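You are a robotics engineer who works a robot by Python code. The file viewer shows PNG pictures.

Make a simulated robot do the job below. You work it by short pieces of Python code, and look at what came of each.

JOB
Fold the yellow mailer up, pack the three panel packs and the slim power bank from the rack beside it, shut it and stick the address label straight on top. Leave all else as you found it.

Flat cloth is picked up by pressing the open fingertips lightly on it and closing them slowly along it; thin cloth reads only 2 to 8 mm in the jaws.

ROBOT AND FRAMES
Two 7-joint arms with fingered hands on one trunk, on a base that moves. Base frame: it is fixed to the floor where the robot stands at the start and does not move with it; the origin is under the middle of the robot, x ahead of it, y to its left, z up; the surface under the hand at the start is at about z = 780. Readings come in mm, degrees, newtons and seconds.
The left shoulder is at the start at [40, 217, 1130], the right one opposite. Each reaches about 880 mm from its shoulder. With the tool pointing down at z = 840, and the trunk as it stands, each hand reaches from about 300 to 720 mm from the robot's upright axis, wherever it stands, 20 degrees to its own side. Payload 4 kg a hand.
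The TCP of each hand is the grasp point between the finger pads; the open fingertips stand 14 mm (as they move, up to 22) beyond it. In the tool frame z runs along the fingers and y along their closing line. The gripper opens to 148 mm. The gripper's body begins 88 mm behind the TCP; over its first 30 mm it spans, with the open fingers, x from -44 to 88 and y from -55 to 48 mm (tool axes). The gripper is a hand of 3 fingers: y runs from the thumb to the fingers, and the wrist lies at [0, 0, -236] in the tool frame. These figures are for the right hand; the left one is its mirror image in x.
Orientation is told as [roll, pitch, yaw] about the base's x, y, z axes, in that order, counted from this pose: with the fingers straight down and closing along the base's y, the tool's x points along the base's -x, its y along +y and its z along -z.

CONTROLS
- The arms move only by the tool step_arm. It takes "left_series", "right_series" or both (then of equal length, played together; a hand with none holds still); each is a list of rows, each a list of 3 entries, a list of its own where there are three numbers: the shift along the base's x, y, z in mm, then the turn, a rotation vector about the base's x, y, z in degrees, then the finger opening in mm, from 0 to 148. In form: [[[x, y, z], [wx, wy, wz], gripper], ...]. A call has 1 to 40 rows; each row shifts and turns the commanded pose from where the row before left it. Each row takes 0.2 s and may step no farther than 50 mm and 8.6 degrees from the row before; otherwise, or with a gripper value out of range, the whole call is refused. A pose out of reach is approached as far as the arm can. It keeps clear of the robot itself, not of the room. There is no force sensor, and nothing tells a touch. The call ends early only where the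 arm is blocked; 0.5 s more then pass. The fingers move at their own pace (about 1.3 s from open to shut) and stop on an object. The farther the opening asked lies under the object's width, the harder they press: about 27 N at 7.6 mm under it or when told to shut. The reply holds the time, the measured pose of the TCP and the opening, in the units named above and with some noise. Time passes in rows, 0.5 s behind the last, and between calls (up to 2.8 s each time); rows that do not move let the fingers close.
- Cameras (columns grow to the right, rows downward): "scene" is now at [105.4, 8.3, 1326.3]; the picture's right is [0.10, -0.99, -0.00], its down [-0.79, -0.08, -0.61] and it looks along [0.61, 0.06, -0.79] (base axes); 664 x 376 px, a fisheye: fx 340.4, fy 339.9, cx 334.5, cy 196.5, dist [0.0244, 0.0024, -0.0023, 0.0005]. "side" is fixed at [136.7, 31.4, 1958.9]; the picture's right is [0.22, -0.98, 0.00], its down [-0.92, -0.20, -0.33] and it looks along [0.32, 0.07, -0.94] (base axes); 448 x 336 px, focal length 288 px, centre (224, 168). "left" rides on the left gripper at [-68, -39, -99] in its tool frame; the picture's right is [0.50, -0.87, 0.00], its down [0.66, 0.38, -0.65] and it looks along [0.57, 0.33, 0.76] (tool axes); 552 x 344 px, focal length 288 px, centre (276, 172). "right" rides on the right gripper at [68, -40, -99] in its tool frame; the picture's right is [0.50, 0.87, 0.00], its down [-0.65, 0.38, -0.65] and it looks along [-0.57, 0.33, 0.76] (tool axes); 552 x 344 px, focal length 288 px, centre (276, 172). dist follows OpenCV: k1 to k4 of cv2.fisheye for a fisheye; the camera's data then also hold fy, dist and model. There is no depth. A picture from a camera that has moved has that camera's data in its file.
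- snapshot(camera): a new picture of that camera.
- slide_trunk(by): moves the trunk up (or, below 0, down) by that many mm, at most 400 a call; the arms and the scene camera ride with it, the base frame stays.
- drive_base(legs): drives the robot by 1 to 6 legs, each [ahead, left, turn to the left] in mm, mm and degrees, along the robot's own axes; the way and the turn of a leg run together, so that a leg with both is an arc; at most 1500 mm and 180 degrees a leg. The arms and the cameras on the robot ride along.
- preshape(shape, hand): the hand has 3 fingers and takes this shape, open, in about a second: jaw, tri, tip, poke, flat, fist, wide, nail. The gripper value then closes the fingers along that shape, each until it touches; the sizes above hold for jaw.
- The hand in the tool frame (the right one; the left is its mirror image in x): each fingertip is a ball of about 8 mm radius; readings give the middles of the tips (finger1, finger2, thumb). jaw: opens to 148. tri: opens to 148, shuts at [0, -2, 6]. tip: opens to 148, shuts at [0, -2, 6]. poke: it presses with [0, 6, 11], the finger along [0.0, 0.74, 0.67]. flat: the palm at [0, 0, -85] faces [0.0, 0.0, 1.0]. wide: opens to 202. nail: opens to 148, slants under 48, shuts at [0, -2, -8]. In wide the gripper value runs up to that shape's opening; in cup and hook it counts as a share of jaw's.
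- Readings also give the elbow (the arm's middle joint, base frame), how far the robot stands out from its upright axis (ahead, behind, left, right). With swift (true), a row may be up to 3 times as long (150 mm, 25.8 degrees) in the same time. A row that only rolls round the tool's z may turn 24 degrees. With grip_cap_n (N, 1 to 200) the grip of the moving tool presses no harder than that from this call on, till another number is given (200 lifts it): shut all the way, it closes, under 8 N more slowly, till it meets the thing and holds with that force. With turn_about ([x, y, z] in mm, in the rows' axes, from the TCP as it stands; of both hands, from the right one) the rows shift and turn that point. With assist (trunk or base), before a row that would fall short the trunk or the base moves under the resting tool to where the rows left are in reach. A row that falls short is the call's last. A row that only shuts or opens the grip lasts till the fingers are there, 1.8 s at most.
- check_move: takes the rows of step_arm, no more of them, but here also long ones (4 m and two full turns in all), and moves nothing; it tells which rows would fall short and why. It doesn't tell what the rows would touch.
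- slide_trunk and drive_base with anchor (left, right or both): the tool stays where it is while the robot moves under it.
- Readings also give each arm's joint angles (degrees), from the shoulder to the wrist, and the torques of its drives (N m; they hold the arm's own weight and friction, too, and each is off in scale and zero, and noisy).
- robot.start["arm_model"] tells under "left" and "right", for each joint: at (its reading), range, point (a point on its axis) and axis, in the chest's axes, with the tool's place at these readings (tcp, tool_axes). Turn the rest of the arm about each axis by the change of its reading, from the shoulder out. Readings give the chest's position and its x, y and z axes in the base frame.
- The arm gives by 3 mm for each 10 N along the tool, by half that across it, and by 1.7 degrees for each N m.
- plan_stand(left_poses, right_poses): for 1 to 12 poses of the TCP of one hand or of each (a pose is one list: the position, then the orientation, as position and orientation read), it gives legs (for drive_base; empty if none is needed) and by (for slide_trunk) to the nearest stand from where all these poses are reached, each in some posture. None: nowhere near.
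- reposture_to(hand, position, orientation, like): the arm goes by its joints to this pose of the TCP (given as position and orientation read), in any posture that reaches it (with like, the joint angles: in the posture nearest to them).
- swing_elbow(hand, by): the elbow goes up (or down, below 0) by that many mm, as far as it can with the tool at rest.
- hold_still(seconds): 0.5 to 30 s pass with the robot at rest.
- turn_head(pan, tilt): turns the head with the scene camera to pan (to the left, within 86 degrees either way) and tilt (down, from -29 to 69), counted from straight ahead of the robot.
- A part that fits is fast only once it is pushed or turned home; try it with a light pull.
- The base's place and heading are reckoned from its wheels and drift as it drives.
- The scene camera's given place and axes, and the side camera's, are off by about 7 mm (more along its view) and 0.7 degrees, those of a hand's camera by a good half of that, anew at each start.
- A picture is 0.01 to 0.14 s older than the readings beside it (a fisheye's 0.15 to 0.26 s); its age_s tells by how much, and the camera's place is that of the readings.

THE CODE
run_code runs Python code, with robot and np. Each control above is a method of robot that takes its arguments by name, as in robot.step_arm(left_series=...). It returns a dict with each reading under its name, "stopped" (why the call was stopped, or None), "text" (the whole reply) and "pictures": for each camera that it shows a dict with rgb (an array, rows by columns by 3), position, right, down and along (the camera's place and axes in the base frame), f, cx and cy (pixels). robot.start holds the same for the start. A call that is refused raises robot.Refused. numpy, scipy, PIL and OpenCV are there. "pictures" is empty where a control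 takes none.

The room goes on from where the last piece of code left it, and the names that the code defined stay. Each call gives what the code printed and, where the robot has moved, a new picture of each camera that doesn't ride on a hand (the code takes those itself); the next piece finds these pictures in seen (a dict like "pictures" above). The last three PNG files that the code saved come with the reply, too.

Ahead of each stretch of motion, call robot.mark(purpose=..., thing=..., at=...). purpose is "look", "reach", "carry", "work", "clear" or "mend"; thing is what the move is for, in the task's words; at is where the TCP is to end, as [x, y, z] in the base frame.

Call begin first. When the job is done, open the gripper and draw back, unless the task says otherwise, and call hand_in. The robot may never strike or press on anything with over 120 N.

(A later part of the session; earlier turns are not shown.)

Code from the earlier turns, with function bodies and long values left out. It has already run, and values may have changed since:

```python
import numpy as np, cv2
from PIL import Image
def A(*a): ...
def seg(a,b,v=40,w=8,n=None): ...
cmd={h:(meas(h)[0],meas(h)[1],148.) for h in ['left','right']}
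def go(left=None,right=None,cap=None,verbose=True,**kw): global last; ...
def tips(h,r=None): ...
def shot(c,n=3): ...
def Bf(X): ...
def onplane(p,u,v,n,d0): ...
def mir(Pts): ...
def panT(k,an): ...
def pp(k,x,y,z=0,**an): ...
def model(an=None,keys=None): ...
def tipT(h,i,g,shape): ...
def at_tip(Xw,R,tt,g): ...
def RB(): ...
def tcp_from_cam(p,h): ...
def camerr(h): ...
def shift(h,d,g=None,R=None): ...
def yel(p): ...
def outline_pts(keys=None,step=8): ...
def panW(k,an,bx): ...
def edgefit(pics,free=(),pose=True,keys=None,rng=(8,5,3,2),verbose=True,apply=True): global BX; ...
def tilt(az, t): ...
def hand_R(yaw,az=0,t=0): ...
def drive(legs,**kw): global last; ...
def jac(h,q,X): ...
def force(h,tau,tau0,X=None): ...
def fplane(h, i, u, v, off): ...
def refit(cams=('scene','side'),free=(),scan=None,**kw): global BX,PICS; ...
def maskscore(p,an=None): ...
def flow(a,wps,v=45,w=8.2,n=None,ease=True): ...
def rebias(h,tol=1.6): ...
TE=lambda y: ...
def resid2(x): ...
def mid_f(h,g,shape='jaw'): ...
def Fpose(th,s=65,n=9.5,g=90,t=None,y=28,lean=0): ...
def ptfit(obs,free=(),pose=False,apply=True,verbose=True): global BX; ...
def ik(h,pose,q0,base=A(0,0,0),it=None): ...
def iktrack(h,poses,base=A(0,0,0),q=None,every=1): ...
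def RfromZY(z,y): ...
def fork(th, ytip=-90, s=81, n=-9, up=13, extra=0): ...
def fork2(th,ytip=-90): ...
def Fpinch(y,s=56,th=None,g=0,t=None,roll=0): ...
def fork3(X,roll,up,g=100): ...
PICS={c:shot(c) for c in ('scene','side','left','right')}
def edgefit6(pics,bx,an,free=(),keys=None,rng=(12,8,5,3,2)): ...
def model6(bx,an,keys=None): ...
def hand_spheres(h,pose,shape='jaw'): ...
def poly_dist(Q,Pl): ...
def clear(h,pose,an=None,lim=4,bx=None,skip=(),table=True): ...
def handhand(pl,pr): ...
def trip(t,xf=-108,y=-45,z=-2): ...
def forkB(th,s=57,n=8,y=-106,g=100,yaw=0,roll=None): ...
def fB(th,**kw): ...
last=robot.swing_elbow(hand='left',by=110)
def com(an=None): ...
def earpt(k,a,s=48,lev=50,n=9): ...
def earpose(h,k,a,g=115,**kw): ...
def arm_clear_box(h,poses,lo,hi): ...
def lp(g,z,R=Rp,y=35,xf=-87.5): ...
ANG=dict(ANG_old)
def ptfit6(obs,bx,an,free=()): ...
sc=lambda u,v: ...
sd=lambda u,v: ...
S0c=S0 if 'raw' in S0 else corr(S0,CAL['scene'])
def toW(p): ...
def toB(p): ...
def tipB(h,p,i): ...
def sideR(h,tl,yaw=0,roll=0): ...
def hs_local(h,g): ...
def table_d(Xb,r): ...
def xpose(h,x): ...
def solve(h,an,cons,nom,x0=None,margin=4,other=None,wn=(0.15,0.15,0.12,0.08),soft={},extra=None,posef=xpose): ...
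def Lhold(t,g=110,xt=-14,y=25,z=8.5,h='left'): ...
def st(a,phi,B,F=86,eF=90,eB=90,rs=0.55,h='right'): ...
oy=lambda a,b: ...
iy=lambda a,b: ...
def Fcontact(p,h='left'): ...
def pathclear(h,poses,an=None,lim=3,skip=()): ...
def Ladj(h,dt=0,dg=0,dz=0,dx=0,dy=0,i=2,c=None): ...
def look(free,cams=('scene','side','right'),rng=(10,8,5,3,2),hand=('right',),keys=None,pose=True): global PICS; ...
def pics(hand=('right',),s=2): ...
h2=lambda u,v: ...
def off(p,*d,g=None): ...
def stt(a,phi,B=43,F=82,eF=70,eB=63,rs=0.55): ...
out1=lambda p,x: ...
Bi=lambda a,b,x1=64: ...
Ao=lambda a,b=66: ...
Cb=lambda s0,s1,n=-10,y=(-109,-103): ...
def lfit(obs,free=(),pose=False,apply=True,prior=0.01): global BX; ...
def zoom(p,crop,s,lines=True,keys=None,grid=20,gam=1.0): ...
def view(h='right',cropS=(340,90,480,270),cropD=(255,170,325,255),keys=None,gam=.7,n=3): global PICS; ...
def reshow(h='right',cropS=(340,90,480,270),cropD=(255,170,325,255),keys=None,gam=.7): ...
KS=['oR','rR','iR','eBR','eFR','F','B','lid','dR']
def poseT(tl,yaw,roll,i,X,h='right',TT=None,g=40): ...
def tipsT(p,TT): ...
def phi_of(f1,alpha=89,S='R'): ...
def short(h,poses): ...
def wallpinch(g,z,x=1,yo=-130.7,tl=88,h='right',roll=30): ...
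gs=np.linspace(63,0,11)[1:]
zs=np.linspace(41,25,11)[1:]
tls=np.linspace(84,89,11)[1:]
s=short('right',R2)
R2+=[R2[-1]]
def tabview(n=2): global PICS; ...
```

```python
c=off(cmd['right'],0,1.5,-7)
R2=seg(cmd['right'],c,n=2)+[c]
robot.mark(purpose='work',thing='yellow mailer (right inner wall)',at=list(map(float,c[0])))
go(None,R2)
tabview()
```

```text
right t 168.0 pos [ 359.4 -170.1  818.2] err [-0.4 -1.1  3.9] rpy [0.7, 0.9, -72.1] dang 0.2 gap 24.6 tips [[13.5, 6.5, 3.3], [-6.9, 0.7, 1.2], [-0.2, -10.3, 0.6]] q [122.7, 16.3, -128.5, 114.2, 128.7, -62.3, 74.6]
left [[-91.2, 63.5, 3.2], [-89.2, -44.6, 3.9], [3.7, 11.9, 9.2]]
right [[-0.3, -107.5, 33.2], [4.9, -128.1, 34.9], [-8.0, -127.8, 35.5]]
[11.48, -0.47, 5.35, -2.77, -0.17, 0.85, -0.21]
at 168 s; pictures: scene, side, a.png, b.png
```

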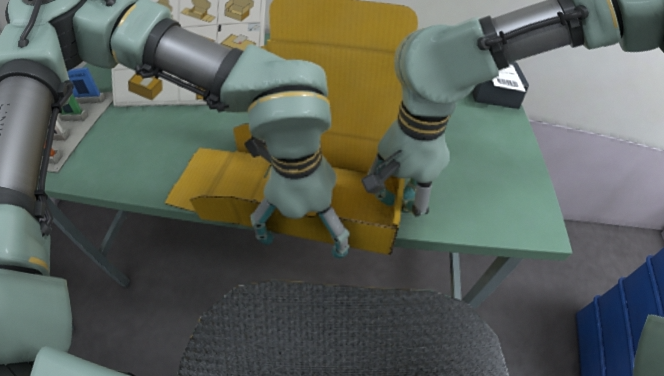

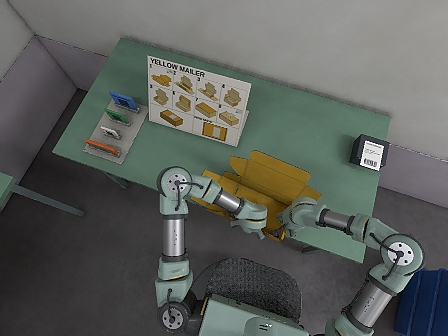

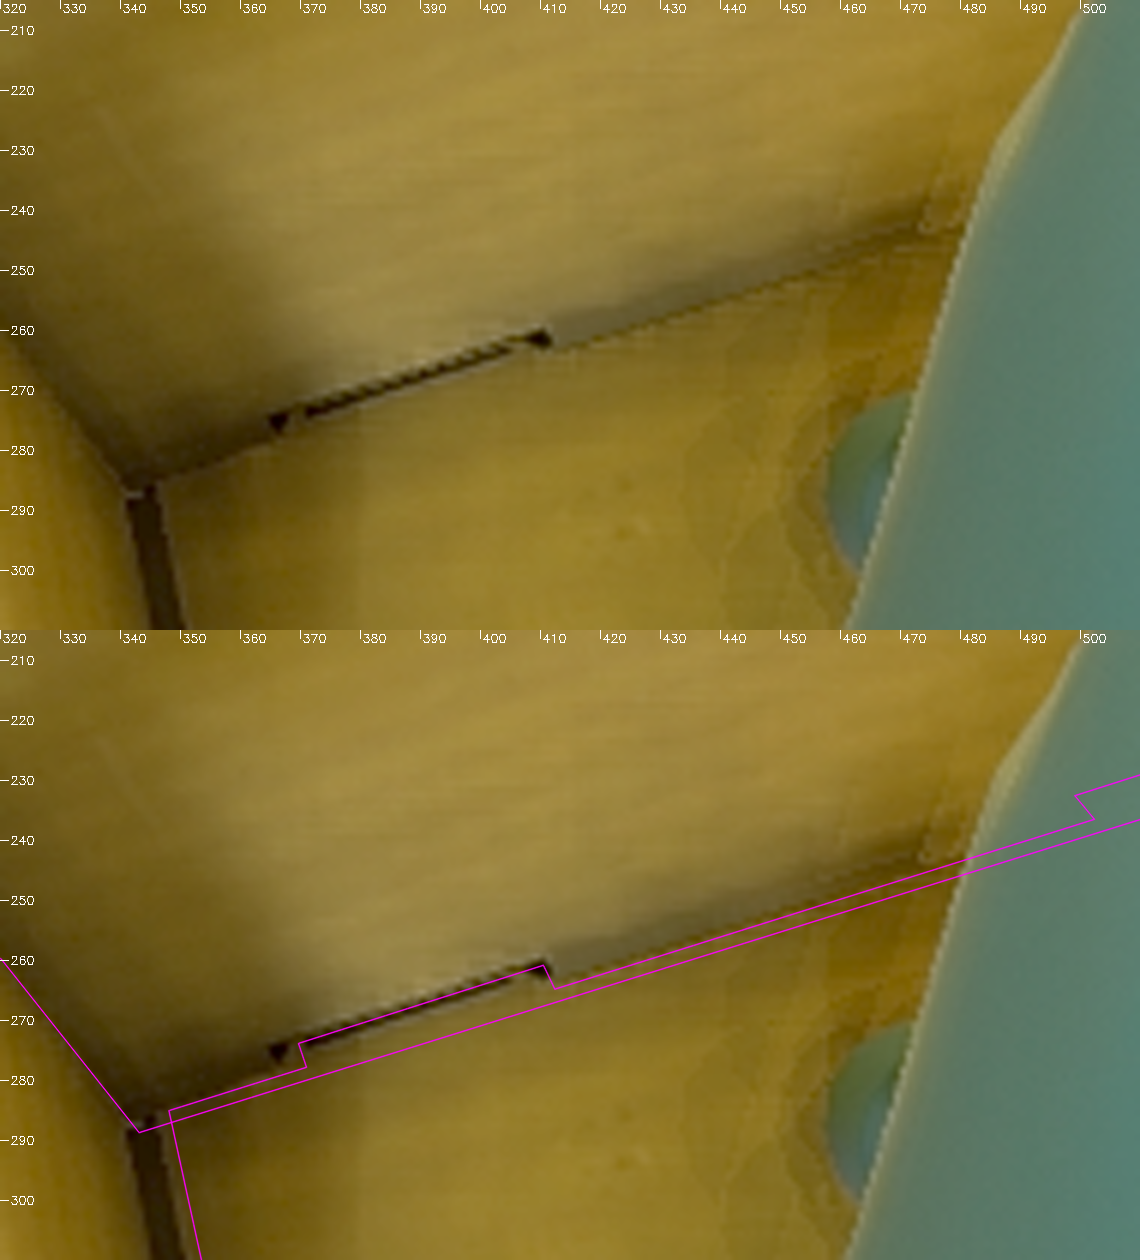

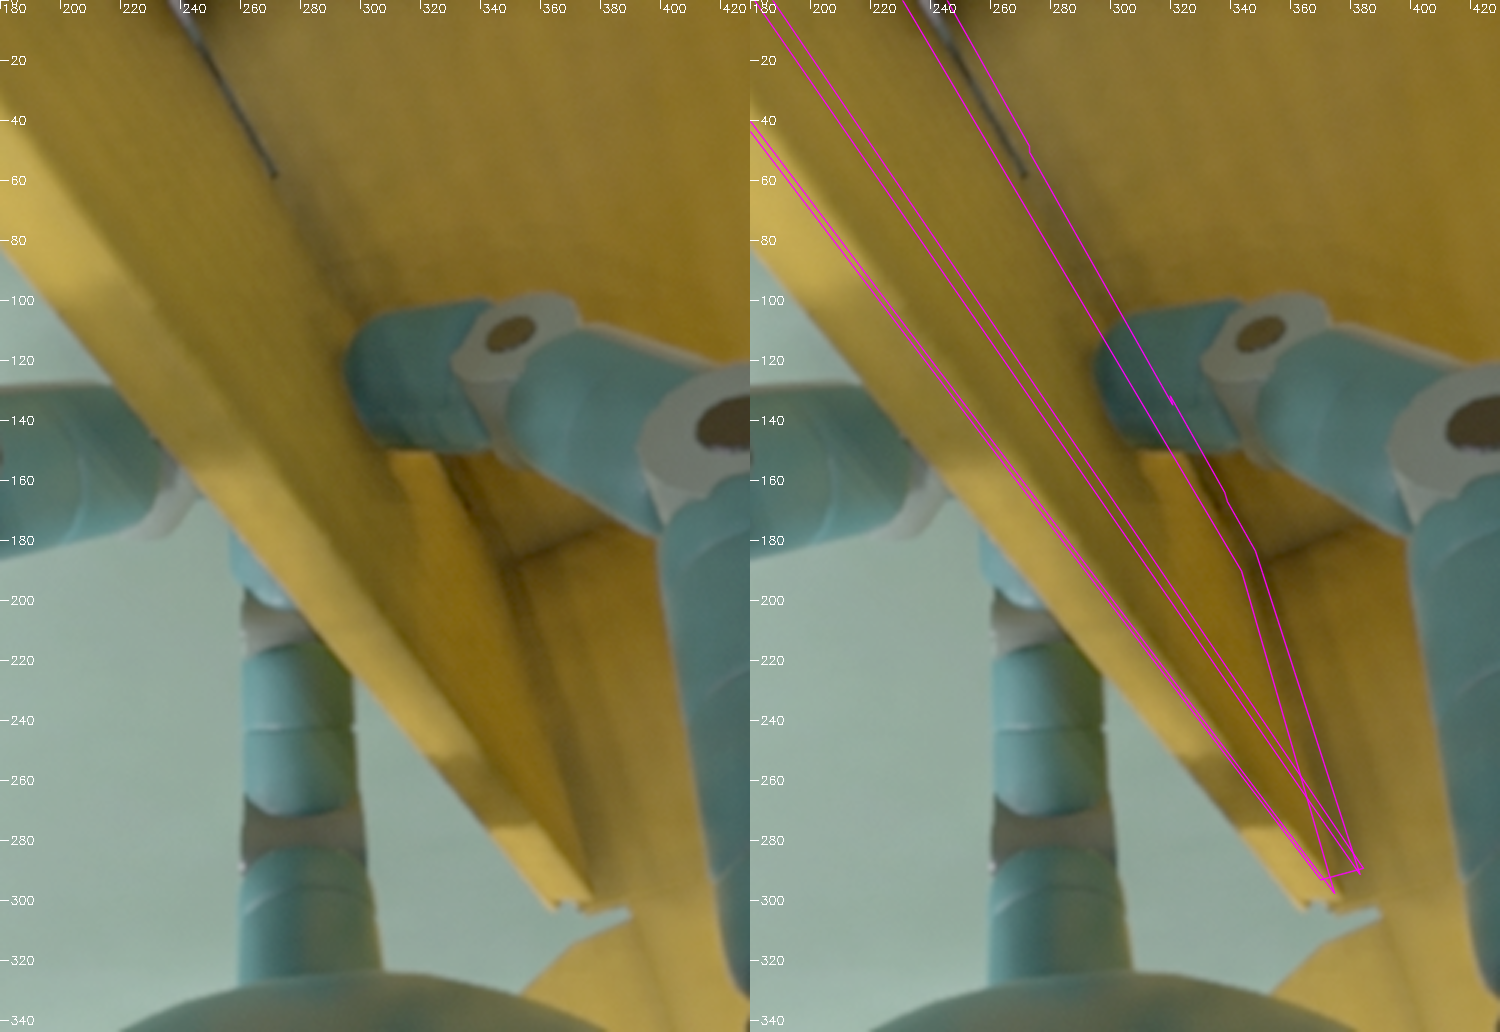

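```python
c=cmd['right']
p1=off(c,0,2,5,g=22.); p2=off(c,0,5,8,g=34.)
robot.mark(purpose='clear',thing='yellow mailer (right side wall)',at=list(map(float,p2[0])))
go(None,[off(c,0,0,1,g=12.),p1,p2])
tabview()
Image.fromarray(np.hstack([zoom(PICS['scene'],(320,120,460,270),5,False,gam=.7),zoom(PICS['scene'],(320,120,460,270),5,keys=KS,gam=.7)])).save('c.png')
```

```text
right t 169.2 pos [ 361.3 -168.5  821.9] err [ 0.4 -4.4 -0.4] rpy [0.6, 0.7, -72.0] dang 0.2 gap 30.5 tips [[16.0, 7.8, 2.8], [-11.6, 1.6, -0.4], [-0.3, -15.6, 1.4]] q [123.0, 15.8, -128.1, 113.6, 129.7, -63.0, 74.4]
left [[-90.8, 63.6, 3.3], [-88.6, -44.6, 3.8], [3.8, 11.2, 9.0]]
right [[1.1, -102.7, 37.4], [9.6, -129.7, 40.2], [-11.0, -128.6, 38.3]]
[15.76, -0.95, 8.14, -1.64, 0.5, 1.79, 0.0]
at 169 s; pictures: scene, side, a.png, b.png, c.png
```

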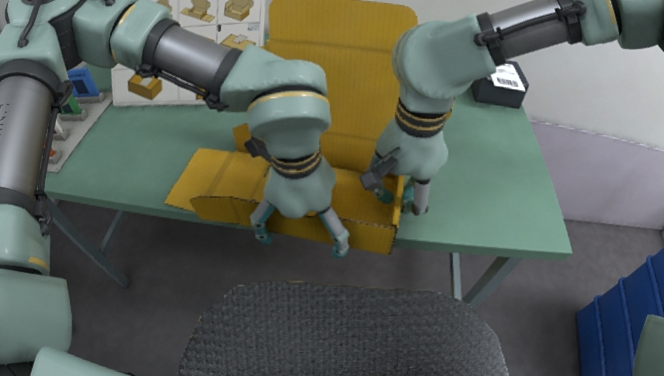

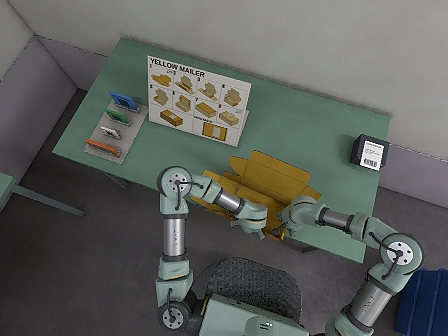

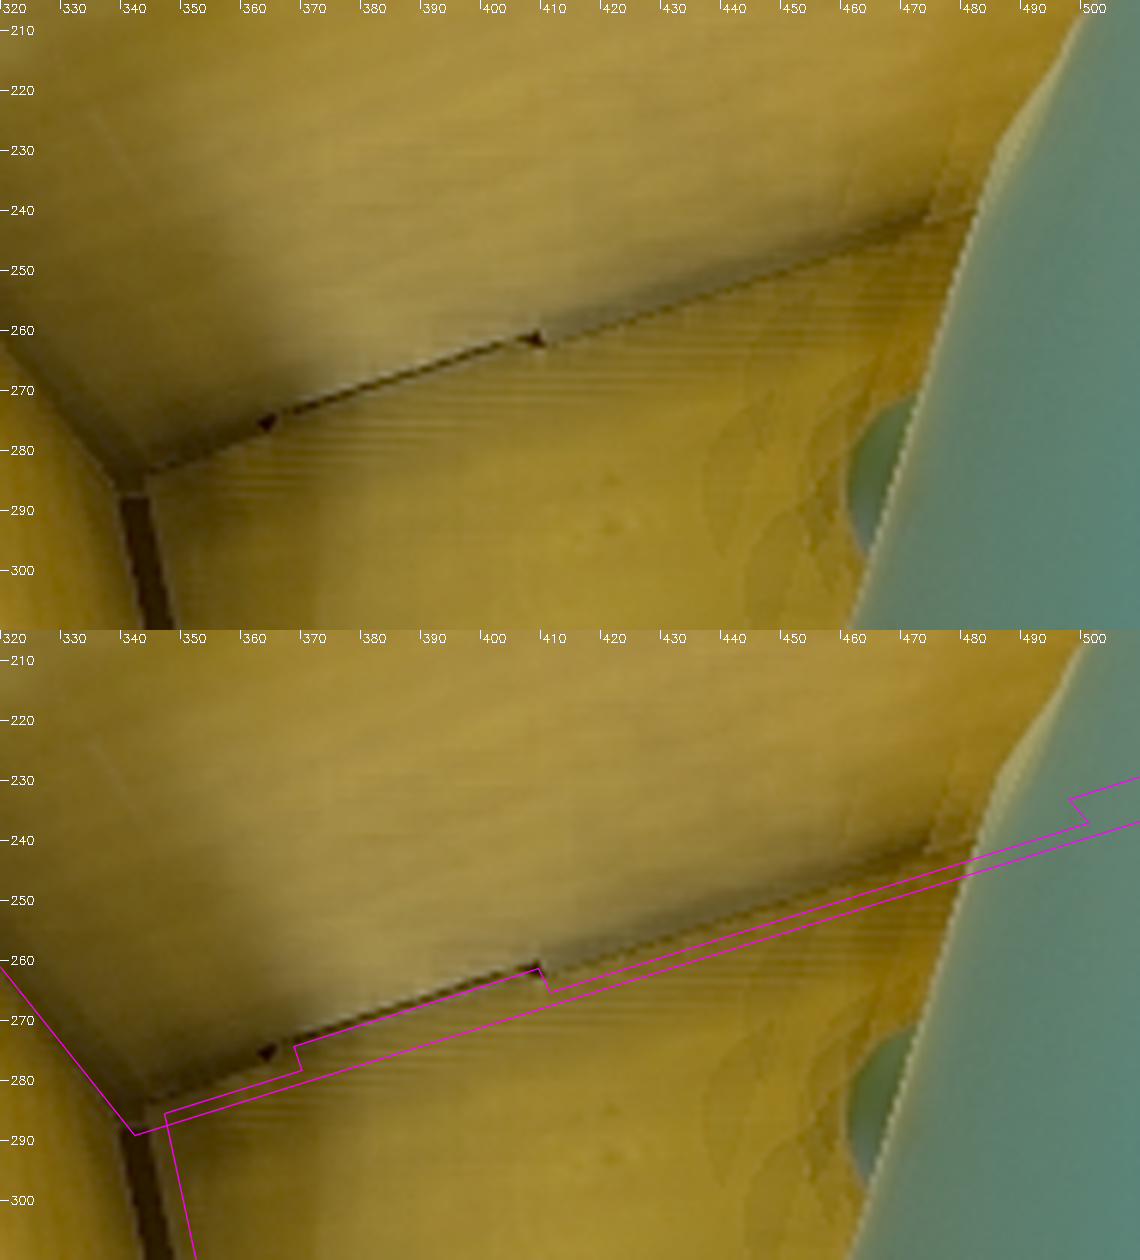

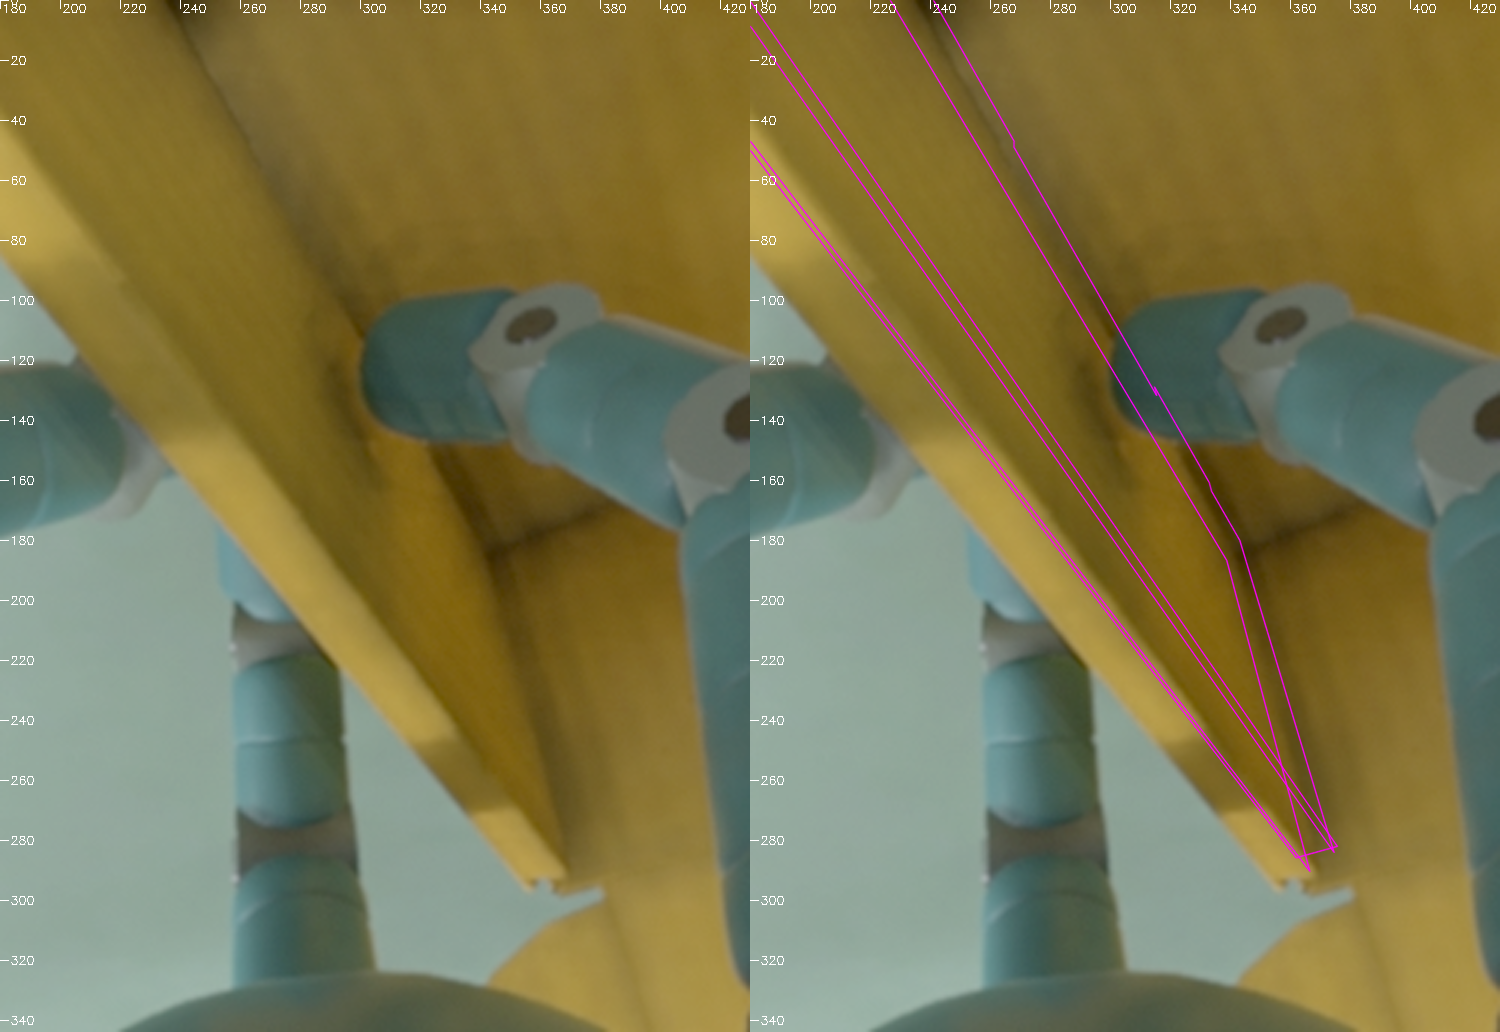

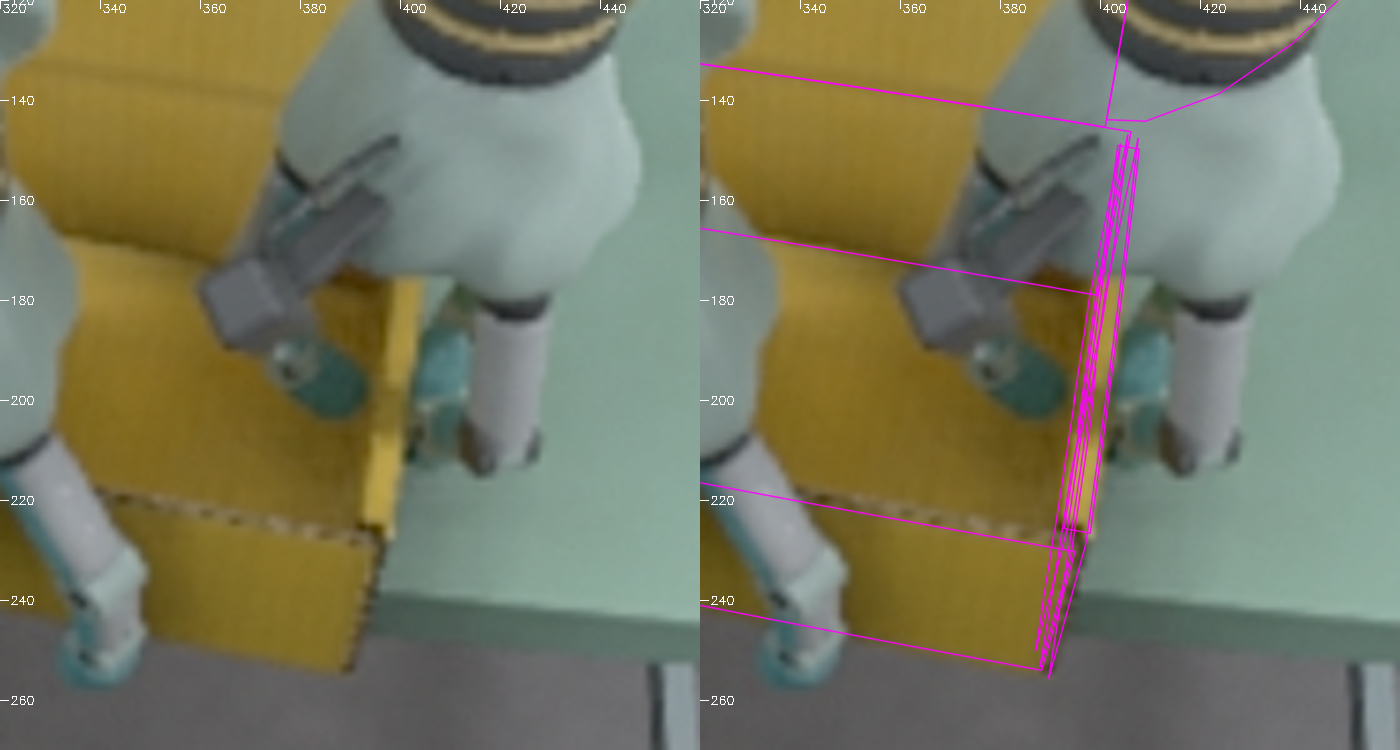

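```python
c=cmd['right']
R2=[off(c,0,-2,3,g=48.),off(c,0,1,15,g=60.),off(c,0,3,40,g=70.),off(c,0,5,68,g=78.)]
s=short('right',R2); print(s); assert s.startswith('every')
robot.mark(purpose='clear',thing='yellow mailer (right side wall)',at=list(map(float,R2[-1][0])))
go(None,R2)
tabview()
Image.fromarray(np.hstack([zoom(PICS['scene'],(320,120,460,270),5,False,gam=.7),zoom(PICS['scene'],(320,120,460,270),5,keys=KS,gam=.7)])).save('c.png')
Image.fromarray(zoom(PICS['right'],None,2,keys=KS,gam=.7)).save('b.png')
```

```text
every row is in reach
right t 171.4 pos [ 361.3 -160.7  889.7] err [-0.6 -1.5 -0.6] rpy [0.6, 1.0, -72.1] dang 0.2 gap 78.0 tips [[40.6, 22.5, 6.2], [-40.6, 23.0, 6.0], [0.1, -47.0, 6.1]] q [129.7, 16.6, -124.1, 110.5, 142.4, -71.0, 71.1]
left [[-91.1, 63.8, 3.0], [-89.2, -44.4, 4.0], [2.9, 12.1, 7.8]]
right [[-0.1, -66.4, 102.4], [40.9, -136.4, 101.2], [-40.0, -136.2, 101.1]]
[14.29, 0.95, 4.78, -3.14, 0.02, -0.05, -0.21]
at 171 s; pictures: scene, side, a.png, c.png, b.png
```

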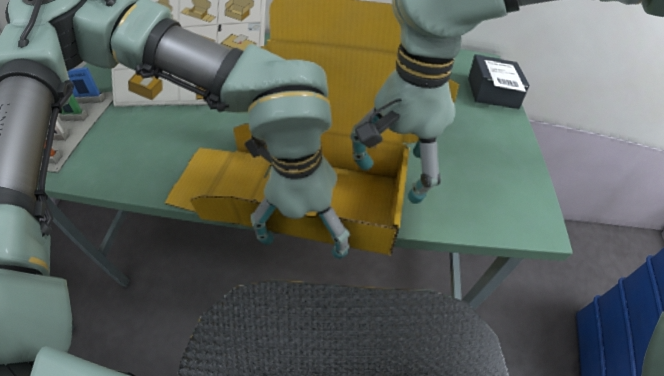

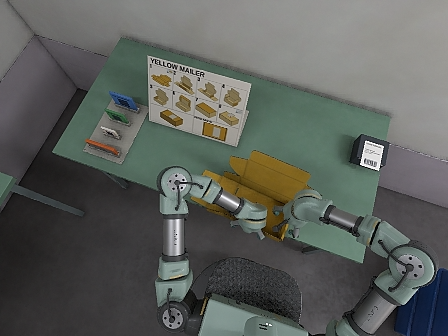

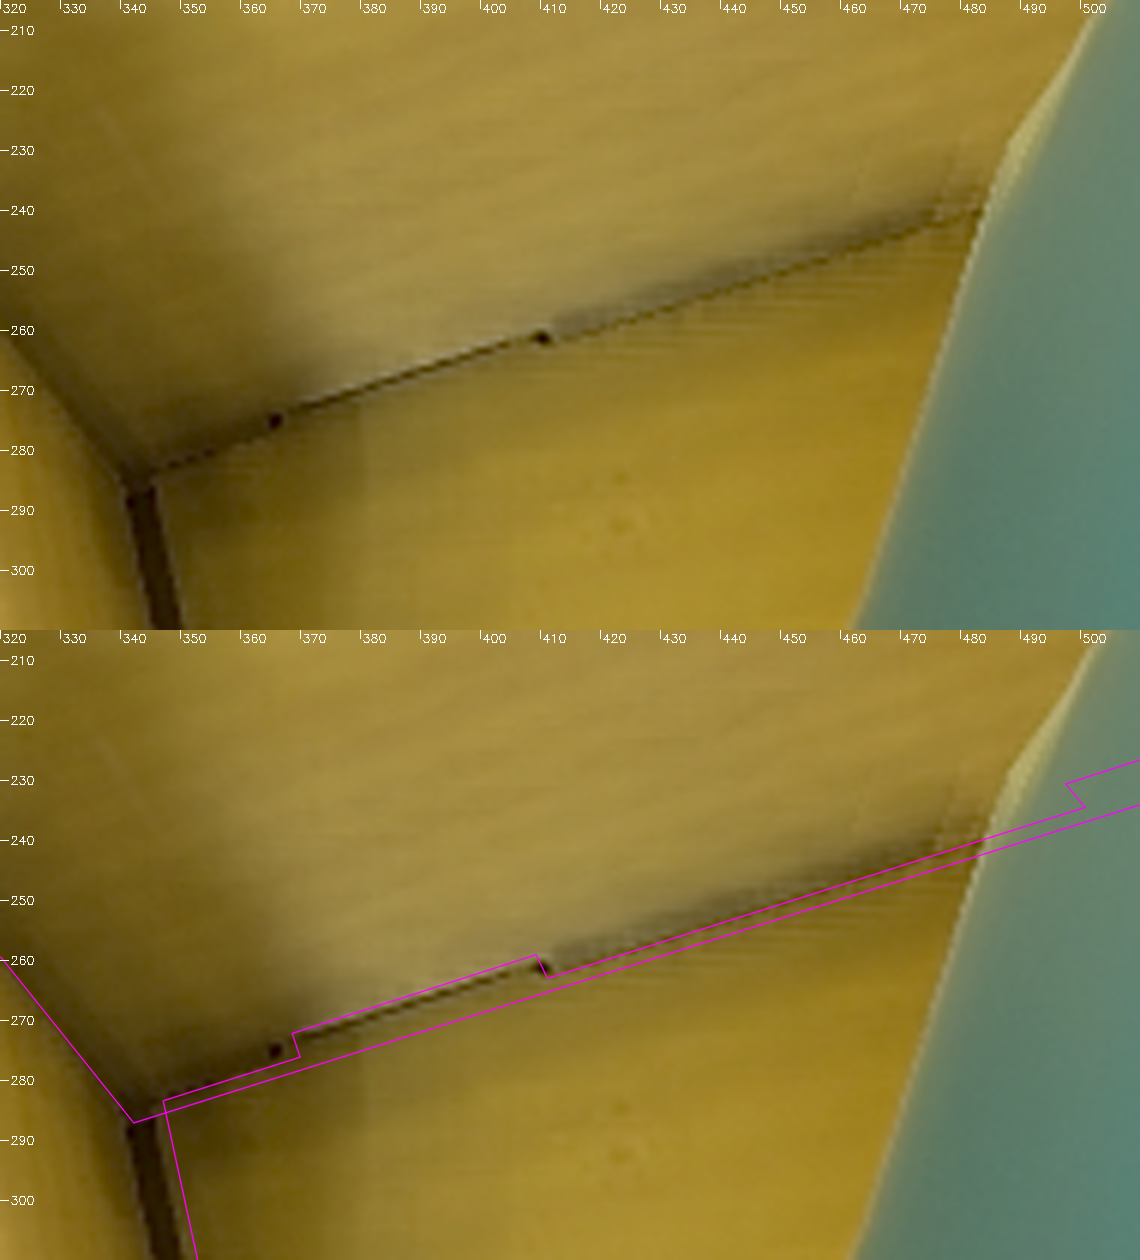

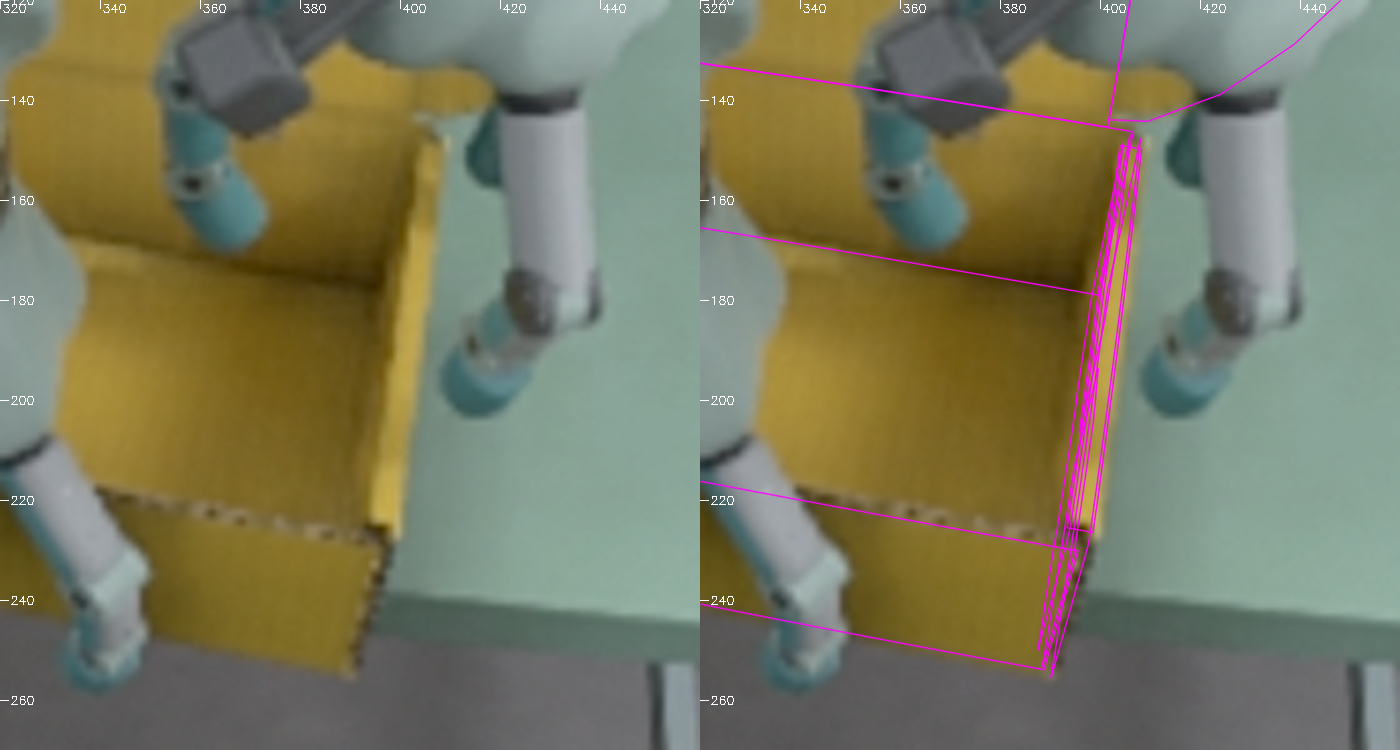

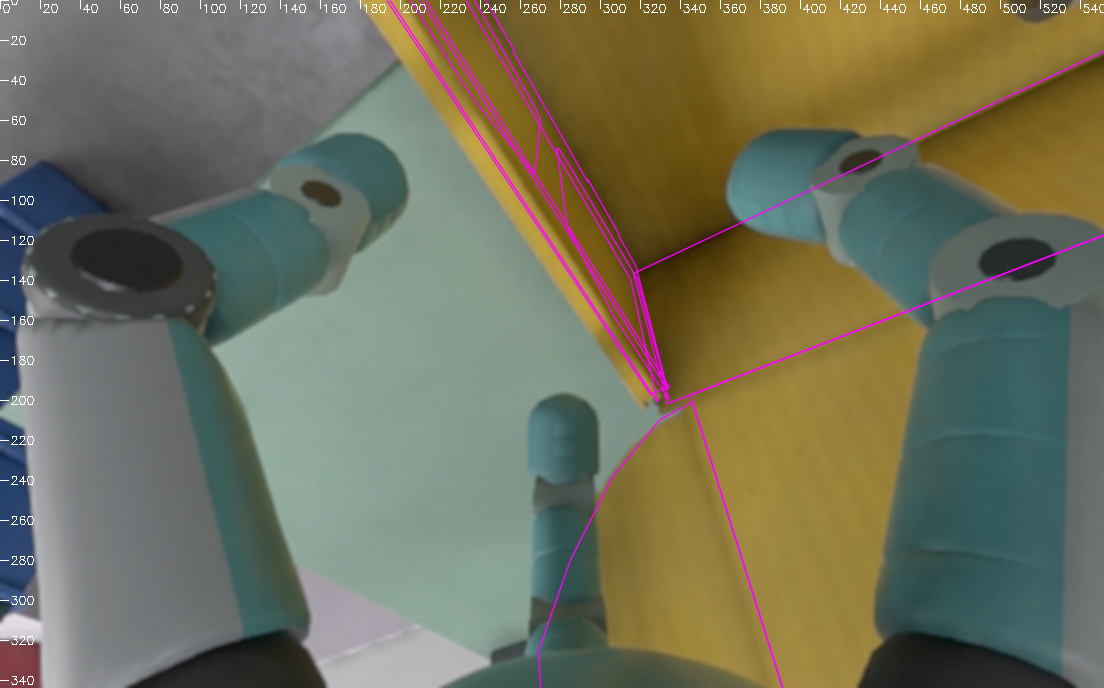

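```python
ANG.update(oR=88.5,rR=91,iR=91,eFR=90,eBR=90,B=86,F=86,lid=-4,T=-2,dR=0)
ps=shot('side',10)
Image.fromarray(zoom(ps,(70,80,165,175),13,False,grid=10)).save('a.png')
Image.fromarray(zoom(S0c,(50,85,160,215),9,False,grid=10)).save('b.png')
Image.fromarray(zoom(shot('scene',4),(30,50,140,190),8,False,grid=10)).save('c.png')
```

```text
at 171 s; pictures: a.png, b.png, c.png
```

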